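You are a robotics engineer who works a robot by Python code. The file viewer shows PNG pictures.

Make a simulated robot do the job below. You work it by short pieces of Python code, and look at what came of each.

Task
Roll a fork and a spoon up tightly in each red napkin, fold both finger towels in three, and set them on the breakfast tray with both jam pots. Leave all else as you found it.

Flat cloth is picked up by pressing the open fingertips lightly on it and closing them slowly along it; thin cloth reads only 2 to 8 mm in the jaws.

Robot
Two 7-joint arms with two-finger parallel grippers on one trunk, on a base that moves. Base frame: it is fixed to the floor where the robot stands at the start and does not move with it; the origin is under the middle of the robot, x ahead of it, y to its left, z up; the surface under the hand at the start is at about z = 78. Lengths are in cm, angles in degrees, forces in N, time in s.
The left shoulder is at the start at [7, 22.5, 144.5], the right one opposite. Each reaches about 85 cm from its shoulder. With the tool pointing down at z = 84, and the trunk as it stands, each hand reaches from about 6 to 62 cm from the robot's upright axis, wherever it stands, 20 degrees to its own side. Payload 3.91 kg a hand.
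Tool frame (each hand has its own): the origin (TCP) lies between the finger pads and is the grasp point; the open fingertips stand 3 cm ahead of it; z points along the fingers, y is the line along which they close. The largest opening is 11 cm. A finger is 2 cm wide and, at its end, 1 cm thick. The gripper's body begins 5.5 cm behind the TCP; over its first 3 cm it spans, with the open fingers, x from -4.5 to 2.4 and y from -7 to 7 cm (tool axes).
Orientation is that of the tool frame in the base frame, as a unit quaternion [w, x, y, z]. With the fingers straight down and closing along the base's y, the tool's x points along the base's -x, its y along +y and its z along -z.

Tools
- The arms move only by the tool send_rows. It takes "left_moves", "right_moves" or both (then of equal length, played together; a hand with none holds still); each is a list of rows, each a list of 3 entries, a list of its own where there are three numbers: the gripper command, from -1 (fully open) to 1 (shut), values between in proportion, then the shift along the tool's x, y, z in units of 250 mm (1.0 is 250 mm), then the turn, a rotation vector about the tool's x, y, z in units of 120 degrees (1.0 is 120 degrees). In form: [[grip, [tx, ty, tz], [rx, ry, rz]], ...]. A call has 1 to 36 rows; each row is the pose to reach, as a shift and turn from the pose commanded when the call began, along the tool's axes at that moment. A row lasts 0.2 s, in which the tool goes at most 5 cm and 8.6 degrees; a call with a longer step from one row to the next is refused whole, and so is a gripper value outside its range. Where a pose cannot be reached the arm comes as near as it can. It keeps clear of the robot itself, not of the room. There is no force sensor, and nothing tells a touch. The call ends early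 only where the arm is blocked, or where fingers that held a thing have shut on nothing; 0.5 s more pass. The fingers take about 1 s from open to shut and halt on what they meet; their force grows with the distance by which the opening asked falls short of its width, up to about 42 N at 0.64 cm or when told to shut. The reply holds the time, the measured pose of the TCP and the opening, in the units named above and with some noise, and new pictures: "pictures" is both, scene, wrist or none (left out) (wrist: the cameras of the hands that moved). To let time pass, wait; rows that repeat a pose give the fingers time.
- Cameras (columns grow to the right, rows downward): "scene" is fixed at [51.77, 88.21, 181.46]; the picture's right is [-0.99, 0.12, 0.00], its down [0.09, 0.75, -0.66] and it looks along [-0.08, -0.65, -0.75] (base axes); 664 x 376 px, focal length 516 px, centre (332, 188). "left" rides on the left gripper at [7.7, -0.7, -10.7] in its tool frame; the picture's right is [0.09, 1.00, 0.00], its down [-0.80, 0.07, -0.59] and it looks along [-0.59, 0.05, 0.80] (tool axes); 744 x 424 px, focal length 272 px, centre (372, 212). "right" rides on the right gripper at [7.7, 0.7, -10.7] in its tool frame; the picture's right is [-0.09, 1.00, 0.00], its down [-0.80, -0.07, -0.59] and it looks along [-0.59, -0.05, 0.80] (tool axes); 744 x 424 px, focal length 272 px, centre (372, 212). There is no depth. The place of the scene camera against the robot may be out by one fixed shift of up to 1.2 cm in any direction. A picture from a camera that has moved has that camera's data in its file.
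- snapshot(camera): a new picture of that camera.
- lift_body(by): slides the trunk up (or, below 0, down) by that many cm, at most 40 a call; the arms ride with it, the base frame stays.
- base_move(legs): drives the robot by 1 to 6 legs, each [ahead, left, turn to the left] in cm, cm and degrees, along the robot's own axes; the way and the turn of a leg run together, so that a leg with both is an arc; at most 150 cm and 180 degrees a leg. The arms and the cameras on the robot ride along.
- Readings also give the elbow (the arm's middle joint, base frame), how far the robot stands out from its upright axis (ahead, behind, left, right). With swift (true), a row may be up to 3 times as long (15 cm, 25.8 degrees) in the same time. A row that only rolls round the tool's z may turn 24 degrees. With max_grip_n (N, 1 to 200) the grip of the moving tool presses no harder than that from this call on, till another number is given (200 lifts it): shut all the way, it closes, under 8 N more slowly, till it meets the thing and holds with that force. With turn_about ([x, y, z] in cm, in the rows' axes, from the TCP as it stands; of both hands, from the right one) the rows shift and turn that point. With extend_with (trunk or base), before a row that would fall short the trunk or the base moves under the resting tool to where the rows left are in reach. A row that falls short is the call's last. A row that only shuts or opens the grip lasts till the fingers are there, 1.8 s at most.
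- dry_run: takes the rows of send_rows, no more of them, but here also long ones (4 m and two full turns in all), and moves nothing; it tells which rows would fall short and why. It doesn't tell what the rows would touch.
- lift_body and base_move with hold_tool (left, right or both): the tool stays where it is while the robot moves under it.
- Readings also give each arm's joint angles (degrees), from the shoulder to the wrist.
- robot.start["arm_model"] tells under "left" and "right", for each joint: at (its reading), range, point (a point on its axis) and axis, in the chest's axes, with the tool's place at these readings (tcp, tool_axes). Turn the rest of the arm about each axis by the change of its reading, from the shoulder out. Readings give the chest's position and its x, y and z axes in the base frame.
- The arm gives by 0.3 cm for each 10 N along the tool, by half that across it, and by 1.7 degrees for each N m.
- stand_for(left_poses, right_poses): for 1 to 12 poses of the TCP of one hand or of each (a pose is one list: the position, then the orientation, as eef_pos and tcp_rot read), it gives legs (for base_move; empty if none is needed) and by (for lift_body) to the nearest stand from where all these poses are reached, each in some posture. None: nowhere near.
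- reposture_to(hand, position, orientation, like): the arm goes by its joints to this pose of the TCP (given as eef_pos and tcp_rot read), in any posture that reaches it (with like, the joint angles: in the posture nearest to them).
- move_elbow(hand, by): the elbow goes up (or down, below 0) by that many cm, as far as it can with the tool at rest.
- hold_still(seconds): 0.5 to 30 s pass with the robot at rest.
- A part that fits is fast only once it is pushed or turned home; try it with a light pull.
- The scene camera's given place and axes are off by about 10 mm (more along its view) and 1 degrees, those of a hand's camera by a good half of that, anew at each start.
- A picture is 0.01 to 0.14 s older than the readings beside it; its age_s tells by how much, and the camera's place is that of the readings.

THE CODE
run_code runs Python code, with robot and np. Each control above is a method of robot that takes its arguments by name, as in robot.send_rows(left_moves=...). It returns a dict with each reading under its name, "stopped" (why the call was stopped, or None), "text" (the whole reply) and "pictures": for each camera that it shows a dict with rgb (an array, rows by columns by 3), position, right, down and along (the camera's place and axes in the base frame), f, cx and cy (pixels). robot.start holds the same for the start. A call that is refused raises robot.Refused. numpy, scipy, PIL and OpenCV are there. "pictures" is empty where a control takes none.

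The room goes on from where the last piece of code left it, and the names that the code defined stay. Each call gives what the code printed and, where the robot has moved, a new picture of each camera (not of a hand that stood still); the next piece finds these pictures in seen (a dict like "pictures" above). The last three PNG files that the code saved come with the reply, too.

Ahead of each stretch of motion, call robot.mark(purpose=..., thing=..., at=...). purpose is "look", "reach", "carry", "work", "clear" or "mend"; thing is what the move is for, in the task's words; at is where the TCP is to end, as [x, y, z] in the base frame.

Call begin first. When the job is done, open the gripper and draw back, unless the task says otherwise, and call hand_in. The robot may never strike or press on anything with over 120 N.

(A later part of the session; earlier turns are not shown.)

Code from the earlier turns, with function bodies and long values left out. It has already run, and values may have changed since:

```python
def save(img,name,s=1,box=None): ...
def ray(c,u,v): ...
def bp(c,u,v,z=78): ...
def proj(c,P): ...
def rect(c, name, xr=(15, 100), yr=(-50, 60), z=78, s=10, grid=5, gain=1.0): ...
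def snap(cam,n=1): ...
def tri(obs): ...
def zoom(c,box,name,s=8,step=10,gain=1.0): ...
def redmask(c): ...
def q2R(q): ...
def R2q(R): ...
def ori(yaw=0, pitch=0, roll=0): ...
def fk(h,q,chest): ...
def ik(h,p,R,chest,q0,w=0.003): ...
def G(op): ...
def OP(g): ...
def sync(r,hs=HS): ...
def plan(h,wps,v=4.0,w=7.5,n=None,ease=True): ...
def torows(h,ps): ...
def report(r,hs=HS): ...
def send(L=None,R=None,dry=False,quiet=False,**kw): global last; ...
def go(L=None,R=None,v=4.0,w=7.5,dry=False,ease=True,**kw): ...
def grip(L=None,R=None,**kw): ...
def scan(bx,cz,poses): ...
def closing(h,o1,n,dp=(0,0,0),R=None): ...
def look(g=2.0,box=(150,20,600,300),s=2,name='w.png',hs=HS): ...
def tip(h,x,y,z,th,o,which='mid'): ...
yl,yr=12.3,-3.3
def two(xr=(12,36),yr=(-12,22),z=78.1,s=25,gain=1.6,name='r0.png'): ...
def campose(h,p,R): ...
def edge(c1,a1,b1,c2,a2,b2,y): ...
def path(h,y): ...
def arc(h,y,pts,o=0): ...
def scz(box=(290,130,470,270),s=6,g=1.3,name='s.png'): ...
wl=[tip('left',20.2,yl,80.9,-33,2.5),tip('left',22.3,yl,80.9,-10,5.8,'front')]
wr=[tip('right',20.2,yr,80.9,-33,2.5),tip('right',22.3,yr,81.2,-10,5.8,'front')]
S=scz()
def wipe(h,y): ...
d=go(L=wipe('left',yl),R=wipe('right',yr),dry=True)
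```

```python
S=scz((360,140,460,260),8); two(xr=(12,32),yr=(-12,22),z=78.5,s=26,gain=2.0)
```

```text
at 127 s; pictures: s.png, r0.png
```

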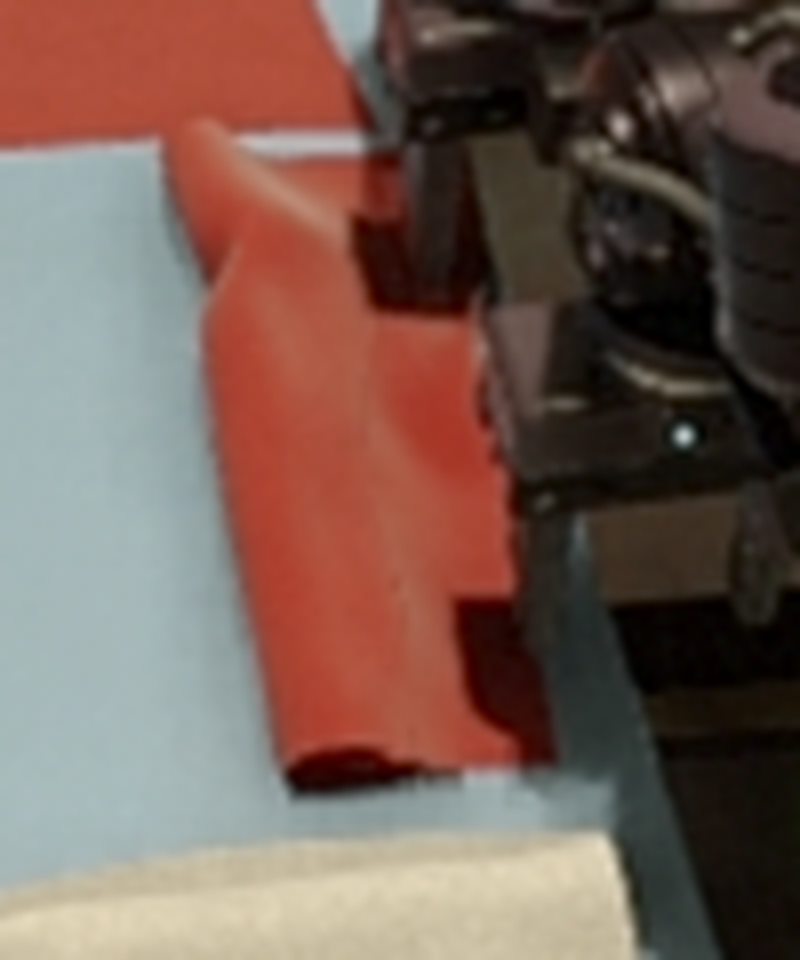

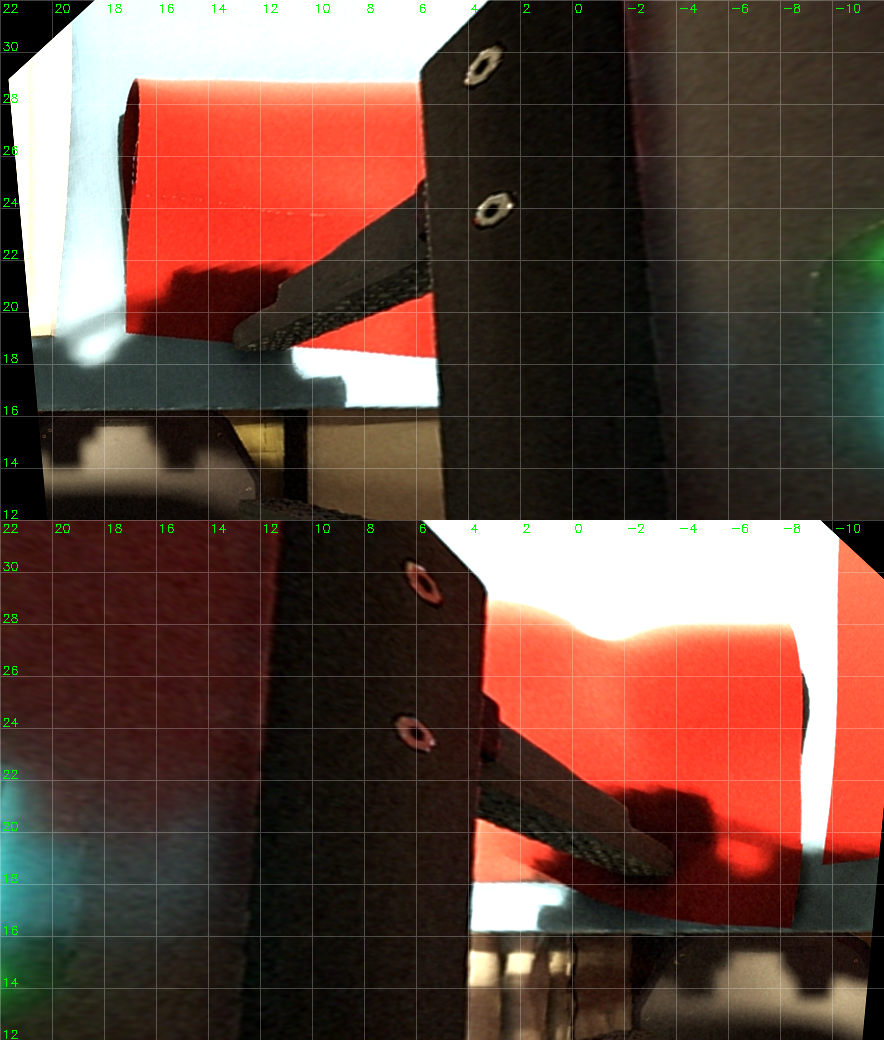

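```python
robot.mark(purpose='reach',thing='red napkin',at=[25,-1.5,86])
wr=[tip('right',18.6,yr,80.5,3,5.8,'front'),tip('right',20,-2.5,83,2,5.8),tip('right',24.8,-1.5,83,0,5.8)]
wl=[tip('left',18.6,yl,80.5,3,5.8,'front'),tip('left',17.5,14,83.5,-5,5.8),tip('left',20,15,86,-30,5.8)]
d=go(L=wl,R=wr,dry=True)
if 'every' in d['text']:
    go(L=wl,R=wr,v=3.0)
    look(1.5,box=(150,20,600,300)); two(xr=(12,32),yr=(-12,22),z=79,s=26,gain=1.6)
    scz((360,140,460,260),8);
```

```text
dry 6 every row is in reach
left pos [18.59, 15.07, 88.61] err [0.09 0.07 0.01] [-0.3  0.  -0.2] open 5.76 q [28, 34, -128, 105, 63, -66, -28] elb [16.2, 42.8, 120.9]
right pos [24.64, -1.48, 86.08] err [-0.16  0.02  0.08] [-0.3 -0.   0. ] open 5.83 q [-4, 22, -45, 95, -43, -72, -1] elb [4.5, -27.3, 115.9]
t 129.2 chest [-1.76, 5.04, 144.31] base [-1.84, 5.0, 0.2]
at 129 s; pictures: scene, right, left, w.png, r0.png, s.png
```

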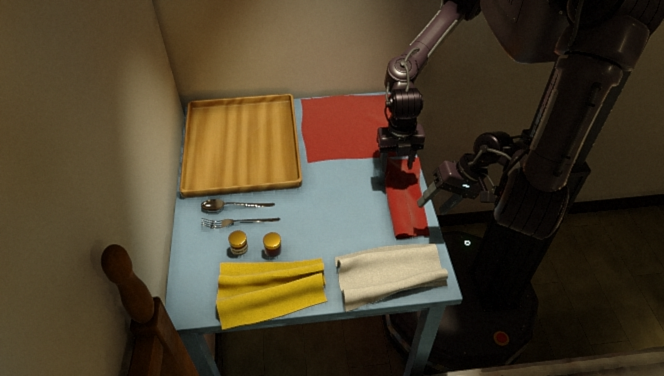

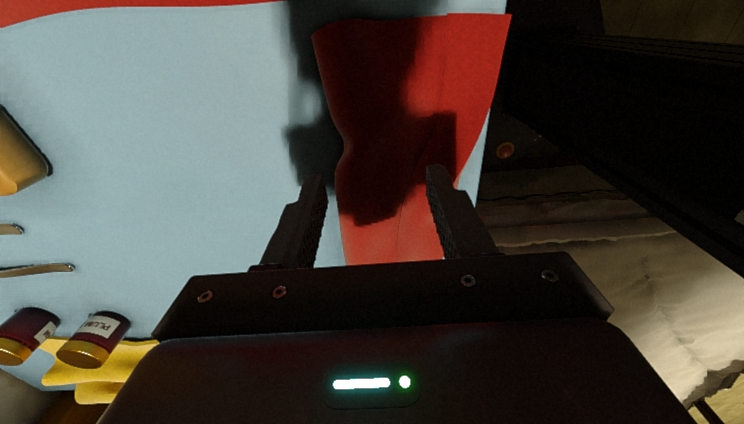

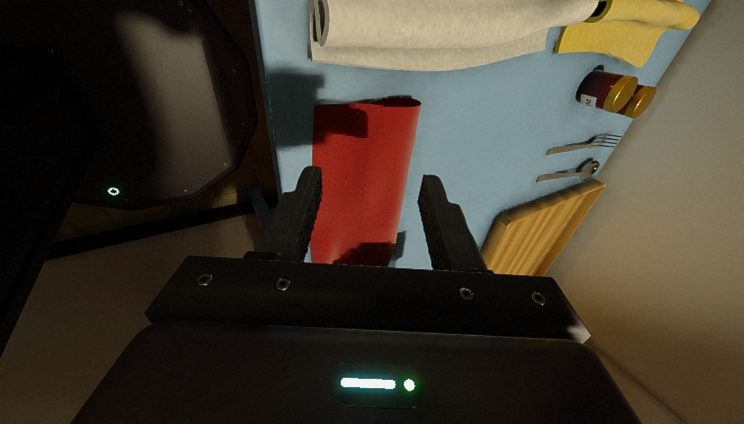

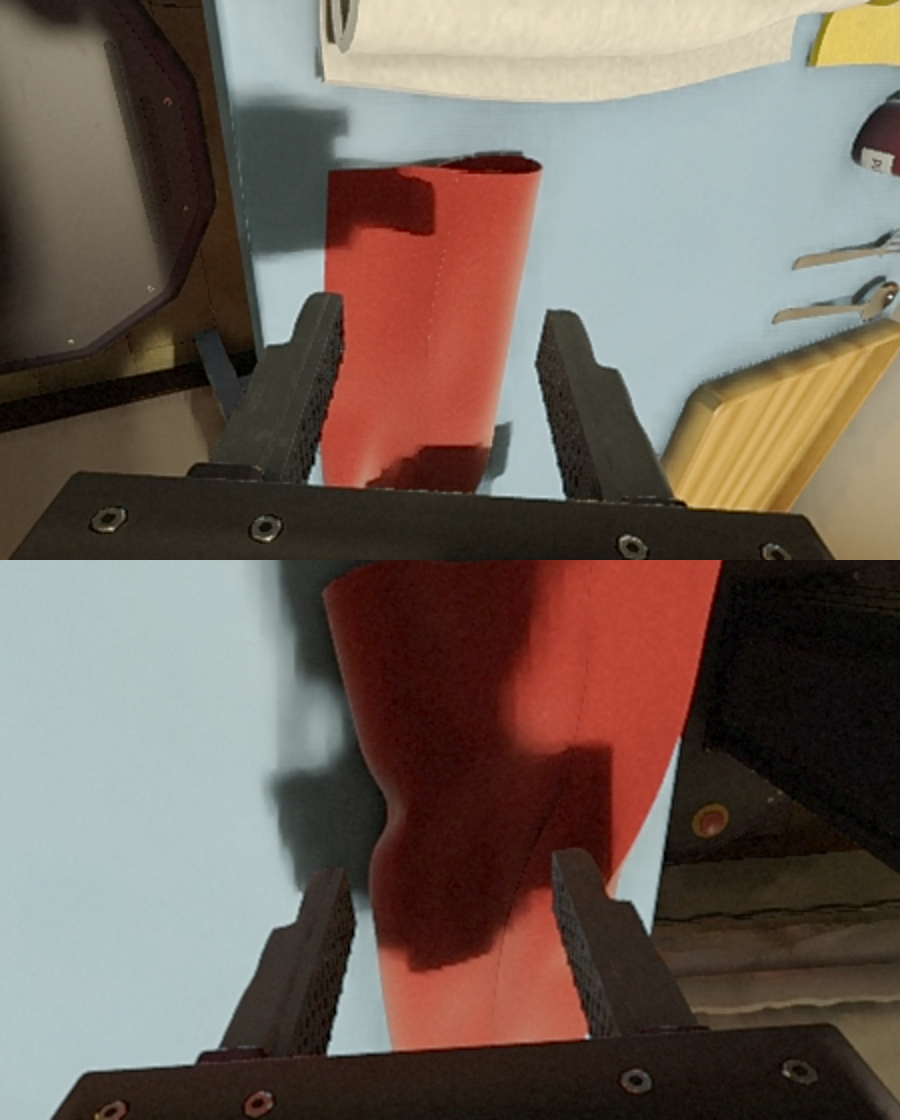

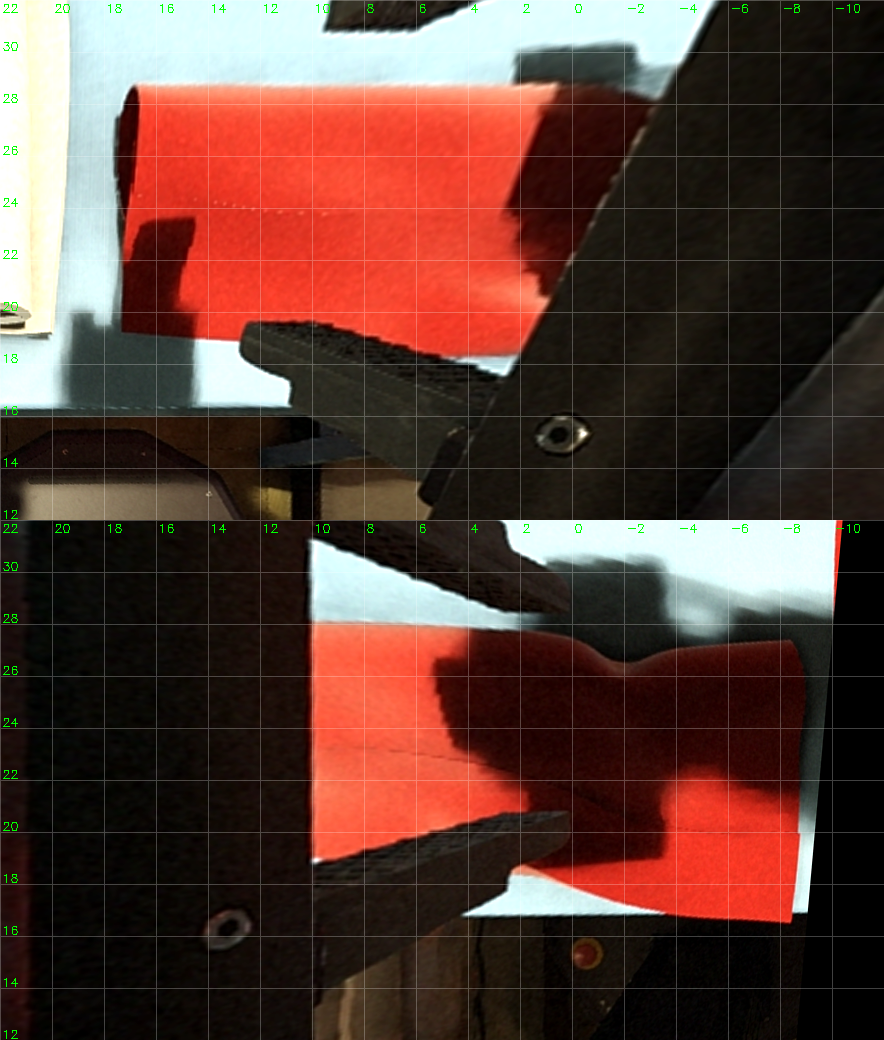

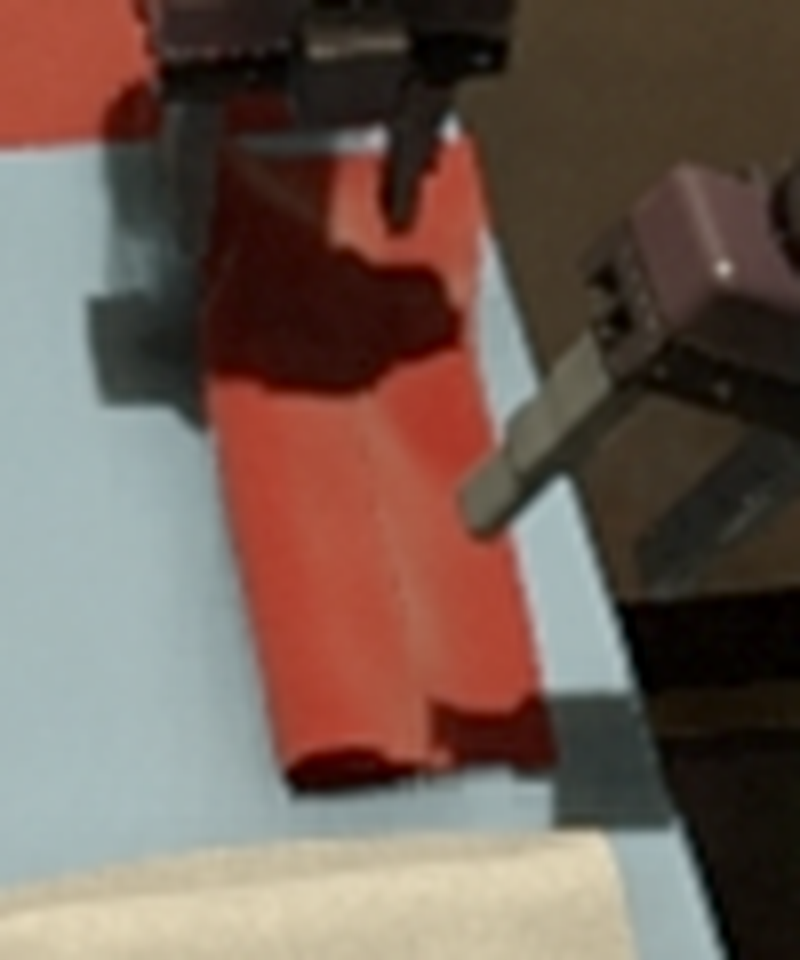

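```python
for xh,zh,thr in ((34,89,25),(38,89,28),(38,89,33),(42,89,30)):
    print(xh,zh,thr)
    go(R=[tip('right',24.9,-2,78.4,0,4),tip('right',25,-2,88,5,4),tip('right',xh,-2,zh,thr,4)],dry=True)
for xh,zh,th in ((38,90,-90),(38,90,-100),(38,90,-110)):
    print('L',xh,zh,th)
    go(L=[tip('left',28,10,89,-65,5.8),tip('left',xh,9,zh,th,5.8)],dry=True)
```

```text
34 89 25
dry 8 every row is in reach
38 89 28
dry 9 every row is in reach
38 89 33
dry 9 every row is in reach
42 89 30
dry 11 right hand would fall short: row 11 (row 11: joint 3 at its end (1 is at the shoulder); short by 0.3 cm and 0.0 degrees; another posture of the arm reaches the last pose; with extend_with the robot looks for a place from which the rows are in reach)
L 38 90 -90
dry 9 every row is in reach
L 38 90 -100
dry 11 left hand would fall short: row 10, 11 (row 10: the arm would meet the robot's body; short by 1.5 cm and 5.0 degrees; the last pose is in reach with the trunk moved by -5.0 cm; with extend_with the robot looks for a place from which the rows are in reach)
L 38 90 -110
dry 12 left hand would fall short: row 10, 11, 12 (row 10: the arm would meet the robot's body; short by 1.7 cm and 7.0 degrees; the last pose is in reach with the trunk moved by -10.0 cm; with extend_with the robot looks for a place from which the rows are in reach)
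at 129 s; pictures: scene
```

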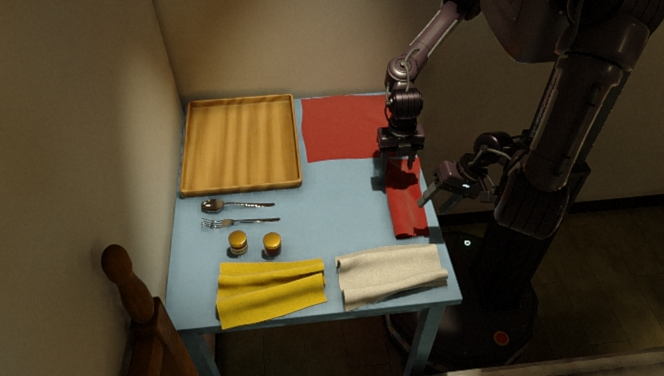

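```python
robot.mark(purpose='reach',thing='red napkin',at=[24.9,-2,81.3])
go(R=[tip('right',24.9,-2,80.5,0,5.6),tip('right',24.9,-2,78.3,0,5.6)+(1.2,)],v=2,quiet=True)
robot.mark(purpose='work',thing='red napkin',at=[24.9,-2,81.3])
r=grip(R=0,max_grip_n=10)
look(1.8)
```

```text
right pos [24.83, -1.95, 81.38] err [-0.07  0.05  0.08] [-0.1 -0.1 -0.2] open 1.73 q [1, 23, -53, 86, -34, -64, -4] elb [6.8, -27.7, 116.1]
t 134.3 chest [-1.75, 5.05, 144.31] base [-1.84, 5.0, 0.2]
at 135 s; pictures: scene, right, w.png
```

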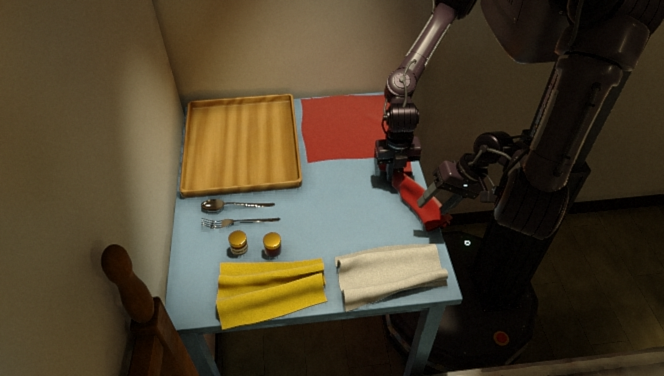

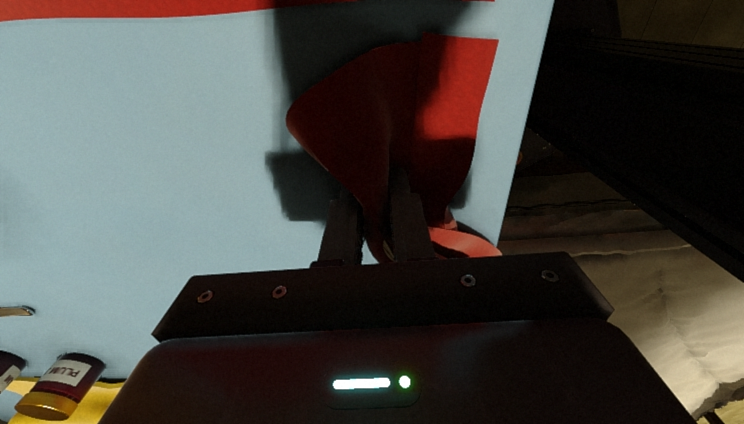

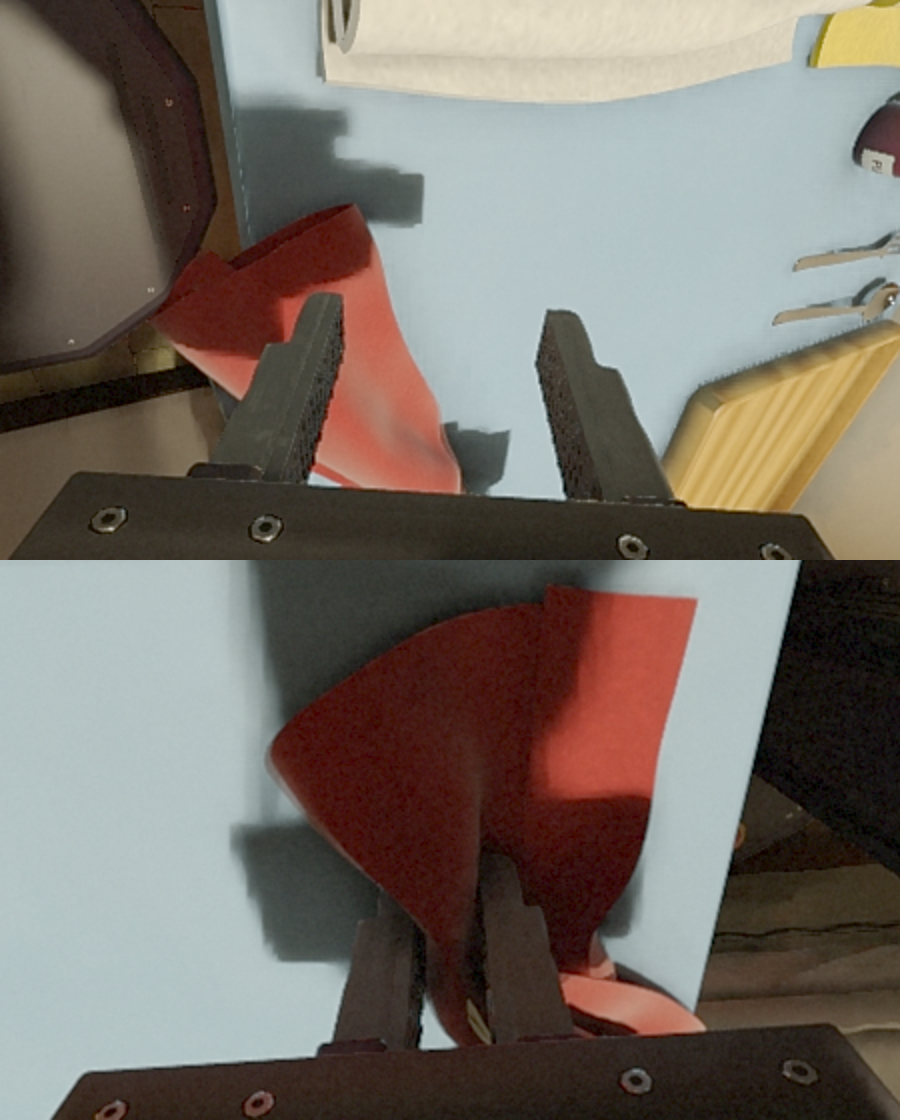

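```python
look(2.4,box=(320,160,520,280),s=6,hs=('right',)); scz((360,140,470,260),8,g=1.6);
look(1.5,box=(180,90,440,280),s=4,hs=('left',),name='w0.png')
```

```text
at 135 s; pictures: w.png, s.png, w0.png
```

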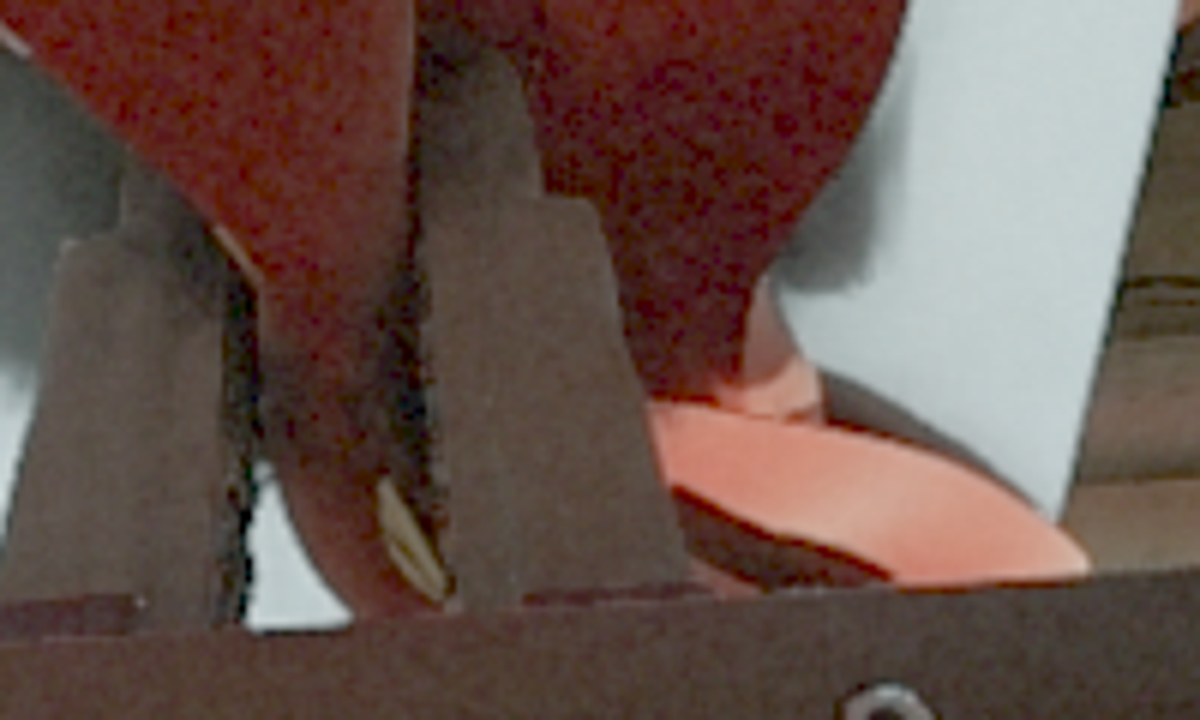

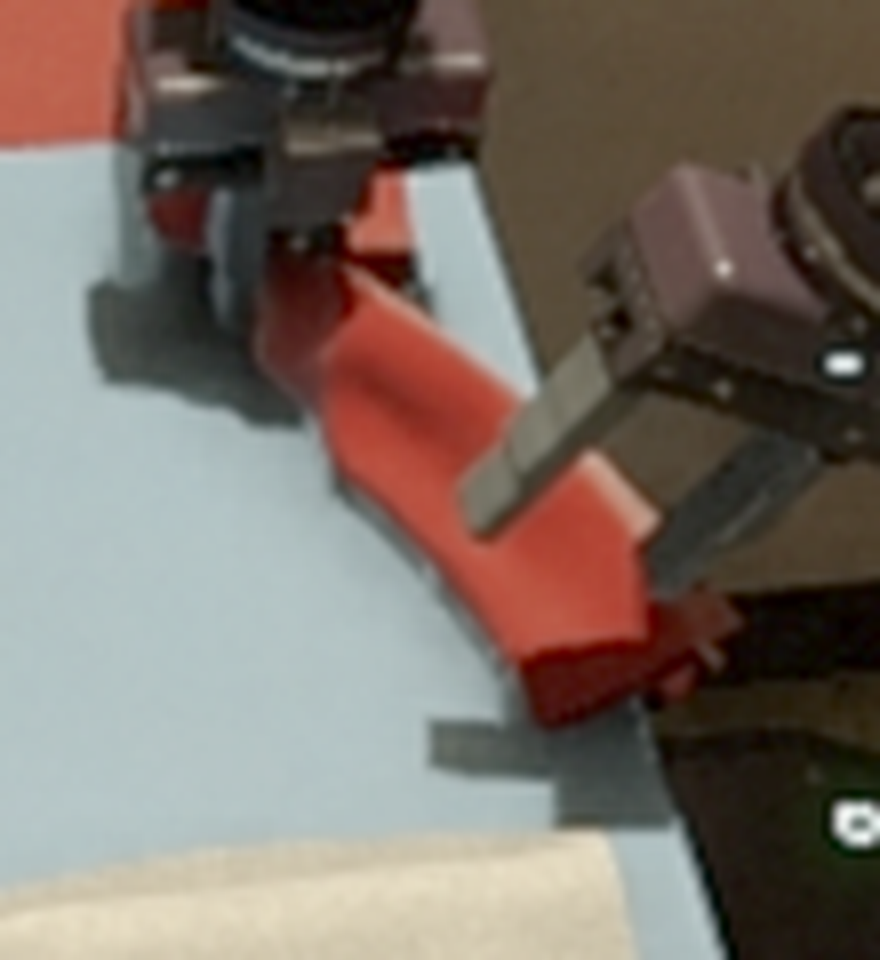

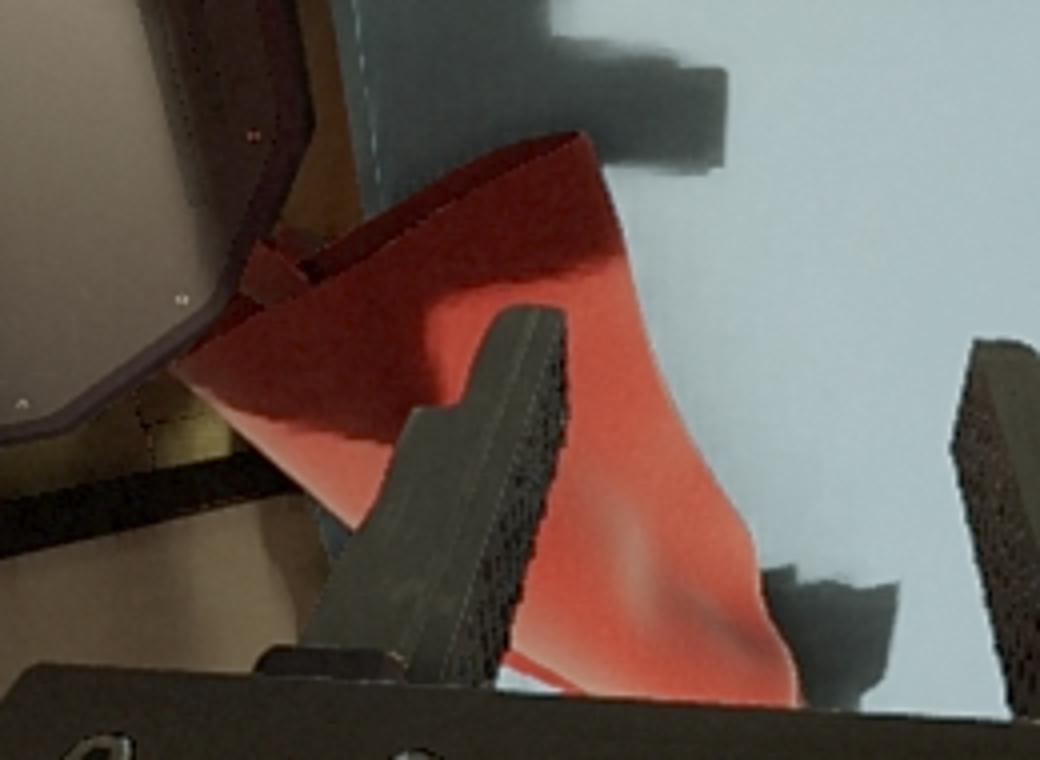

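```python
robot.mark(purpose='work',thing='red napkin',at=[34,-2,92.5])
wr=[([26,-2,84.5],ori(84),None),([34,-2,92.5],ori(66),None)]
wl=[tip('left',17,20,89,-50,5.8)]
d=go(L=wl,R=wr,dry=True)
if 'every' in d['text']:
    go(L=wl,R=wr,v=2.2)
    look(1.6,box=(100,20,650,290),s=1.8); scz((310,110,470,260),6,g=1.5);
```

```text
dry 5 every row is in reach
left pos [14.76, 19.91, 90.9] err [ 0.06 -0.09 -0.03] [-0.2 -0.   0. ] open 5.76 q [-9, 39, -100, 99, 84, -24, -56] elb [0.6, 45.0, 120.2]
right pos [33.94, -2.09, 92.55] err [-0.06 -0.09  0.05] [-0.   0.3  0.2] open 0.41 q [-5, 3, -19, 95, -50, -89, 3] elb [4.2, -18.3, 114.3]
t 138.0 chest [-1.81, 5.09, 144.29] base [-1.84, 5.0, 0.2]
at 139 s; pictures: scene, right, left, w.png, s.png
```

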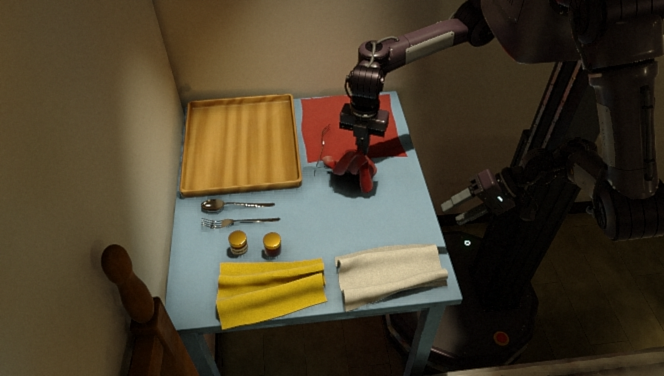

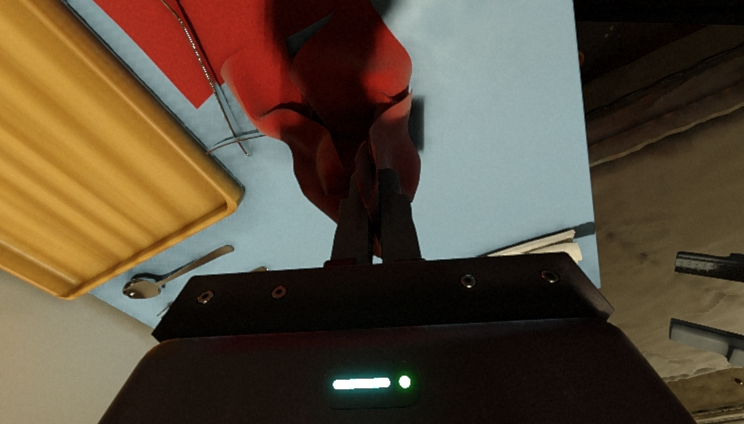

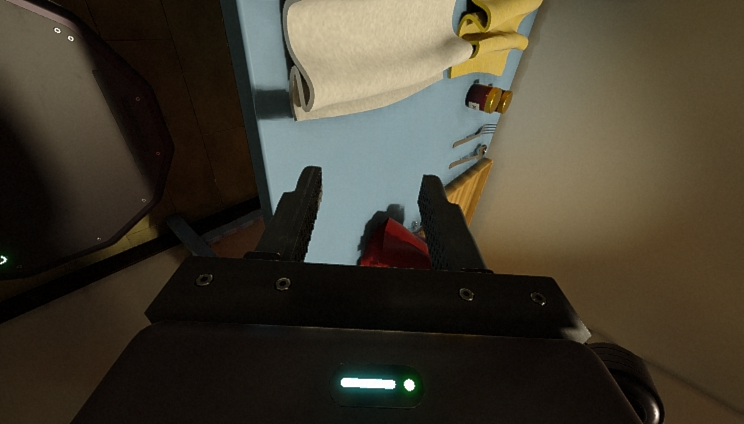

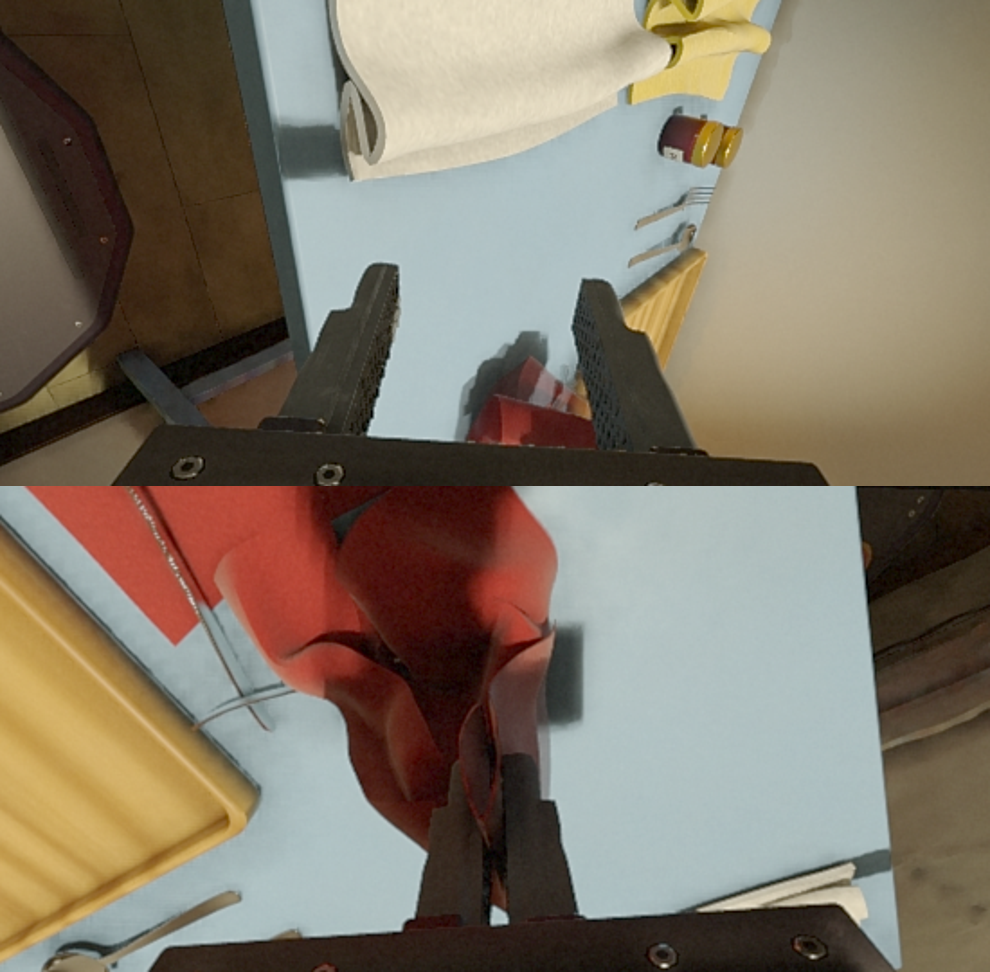

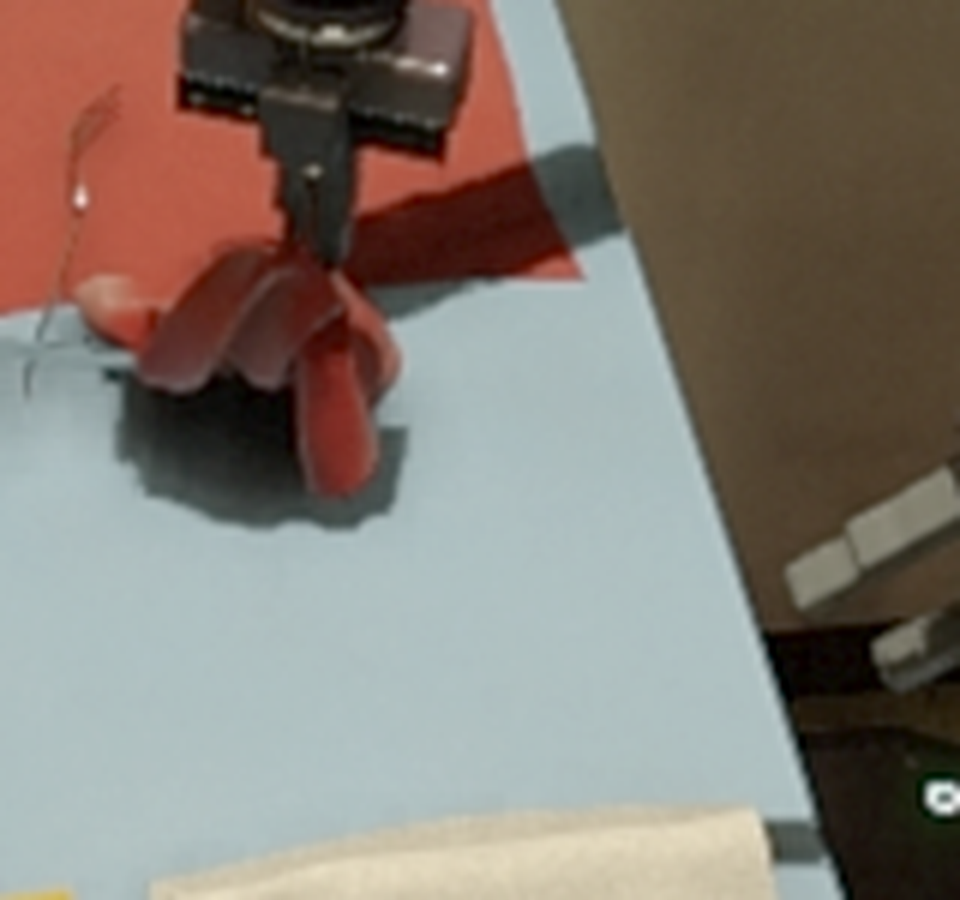

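```python
r=robot.hold_still(seconds=1.0); last=r
look(1.7,box=(130,0,480,230),s=3.5,hs=('right',)); S=scz((290,105,400,205),9,g=1.3)
cr=snap('right',2); rect(cr,'r0.png',(24,56),(-30,10),z=78.6,s=24,grid=2,gain=1.6);
```

```text
at 145 s; pictures: scene, w.png, s.png, r0.png
```

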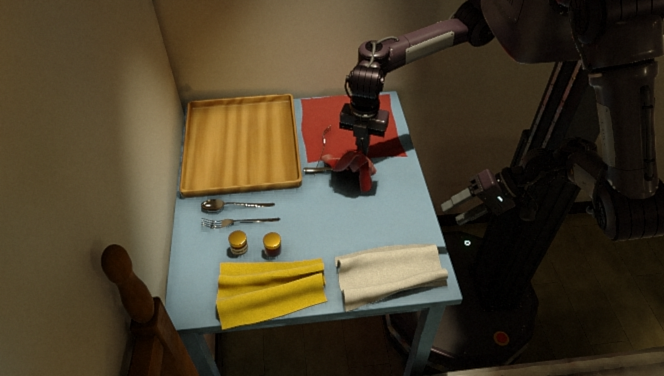

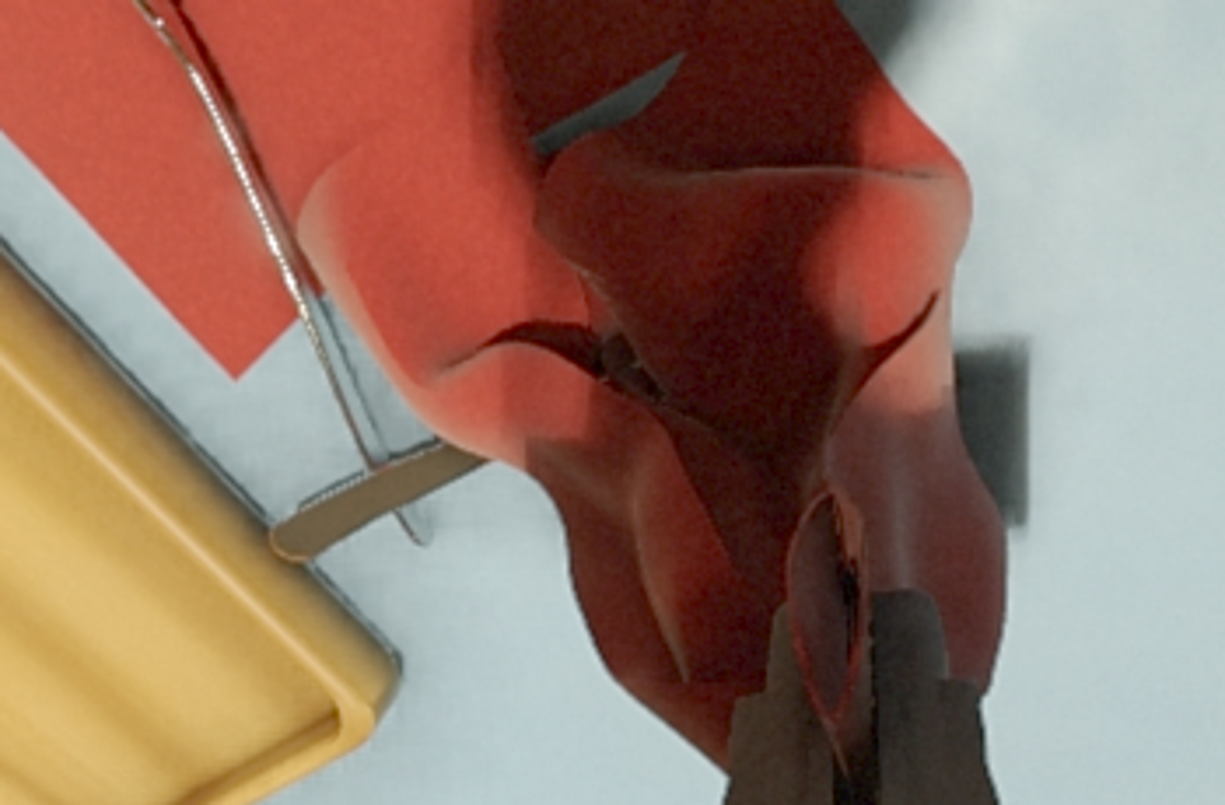

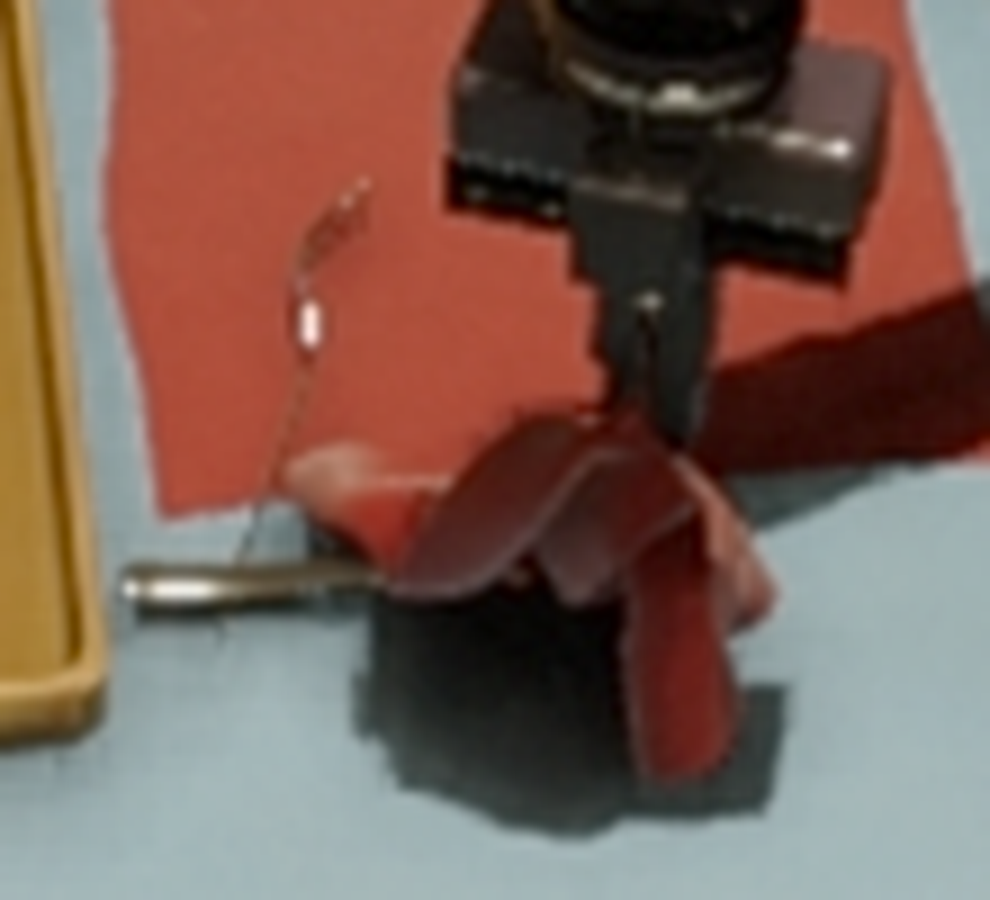

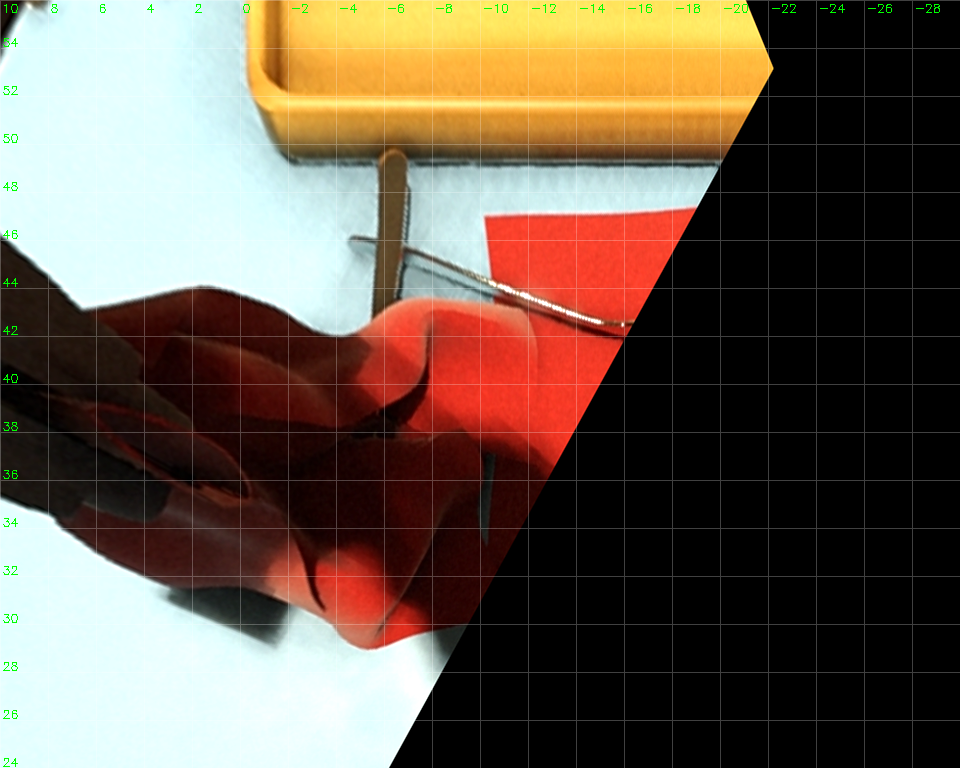

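```python
robot.mark(purpose='mend',thing='red napkin',at=[33,2,107])
wr=[([33,-1,100],ori(75,-20),None),([33,2,107],ori(85,-50),None)]
d=go(R=wr,dry=True)
if 'every' in d['text']:
    go(R=wr,v=3)
    robot.hold_still(seconds=1.0)
    look(1.7,box=(100,0,650,300),s=1.8); S=scz((290,70,440,230),6,g=1.5);
```

```text
dry 9 every row is in reach
right pos [32.92, 1.99, 107.07] err [-0.08 -0.01  0.07] [-0.1  0.1 -0.1] open 0.41 q [55, 30, -107, 124, -33, -95, 53] elb [26.9, -30.7, 128.5]
t 147.1 chest [-1.75, 5.12, 144.29] base [-1.84, 4.99, 0.1]
at 149 s; pictures: scene, right, w.png, s.png
```

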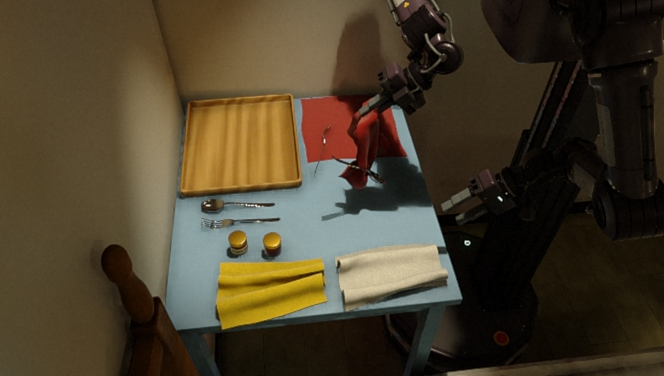

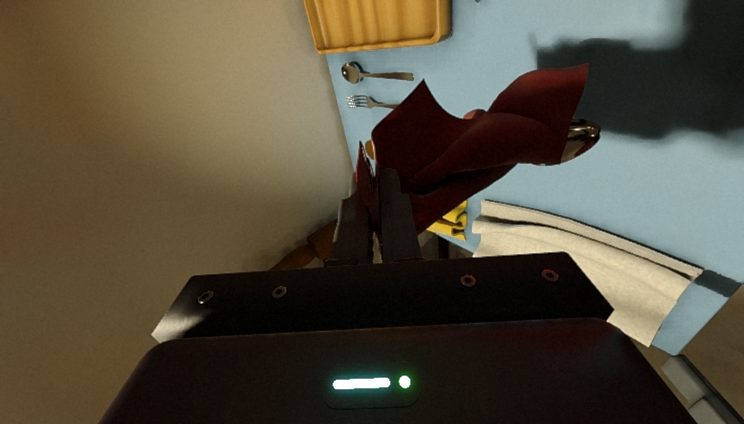

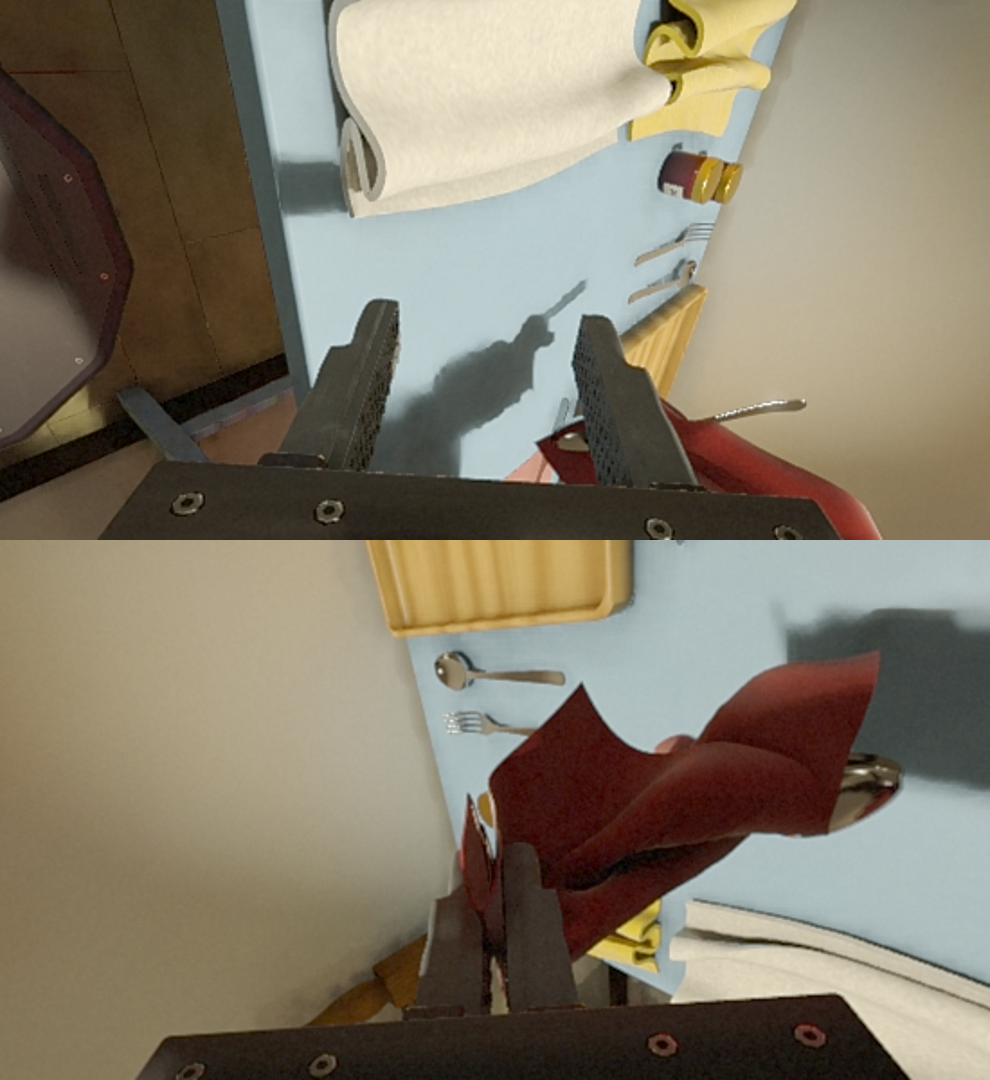

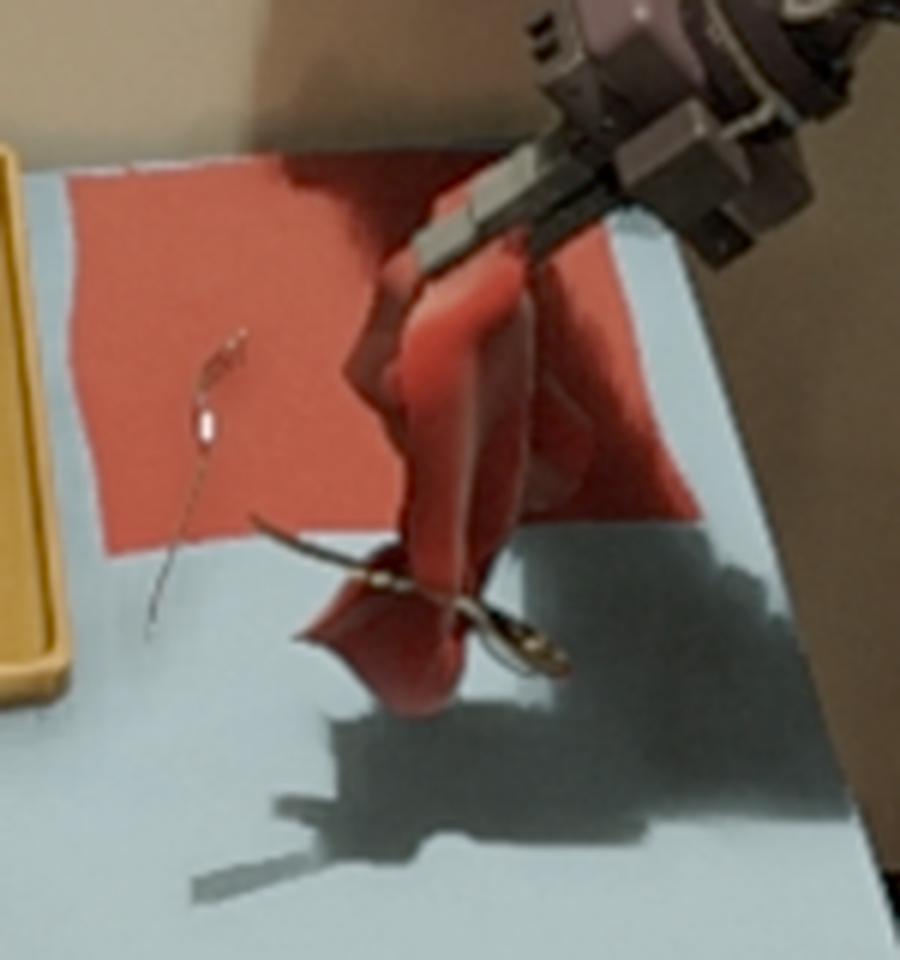

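```python
S=snap('scene',3);cl=snap('left',2);cr=snap('right',2)
zoom(S,(320,140,400,200),'s.png',12,10,gain=1.6); zoom(cl,(380,200,570,270),'w0.png',6,10,gain=1.6); zoom(cr,(440,50,620,200),'w.png',6,10,gain=2.2)
Sc=dict(S); Sc['position']=S['position']+np.array([0.3,0.5,0])
print(tri([(Sc,332,156),(cl,547,224)]),tri([(Sc,385,182),(cr,600,130)]))
```

```text
(array([42.63373911,  7.41559156, 98.57308862]), [array([-0.4,  1.4]), array([0.9, 2.4])]) (array([29.33925659,  5.21942606, 86.22021929]), [array([-1.1, -0.2]), array([3.8, 1.7])])
at 150 s; pictures: s.png, w0.png, w.png
```

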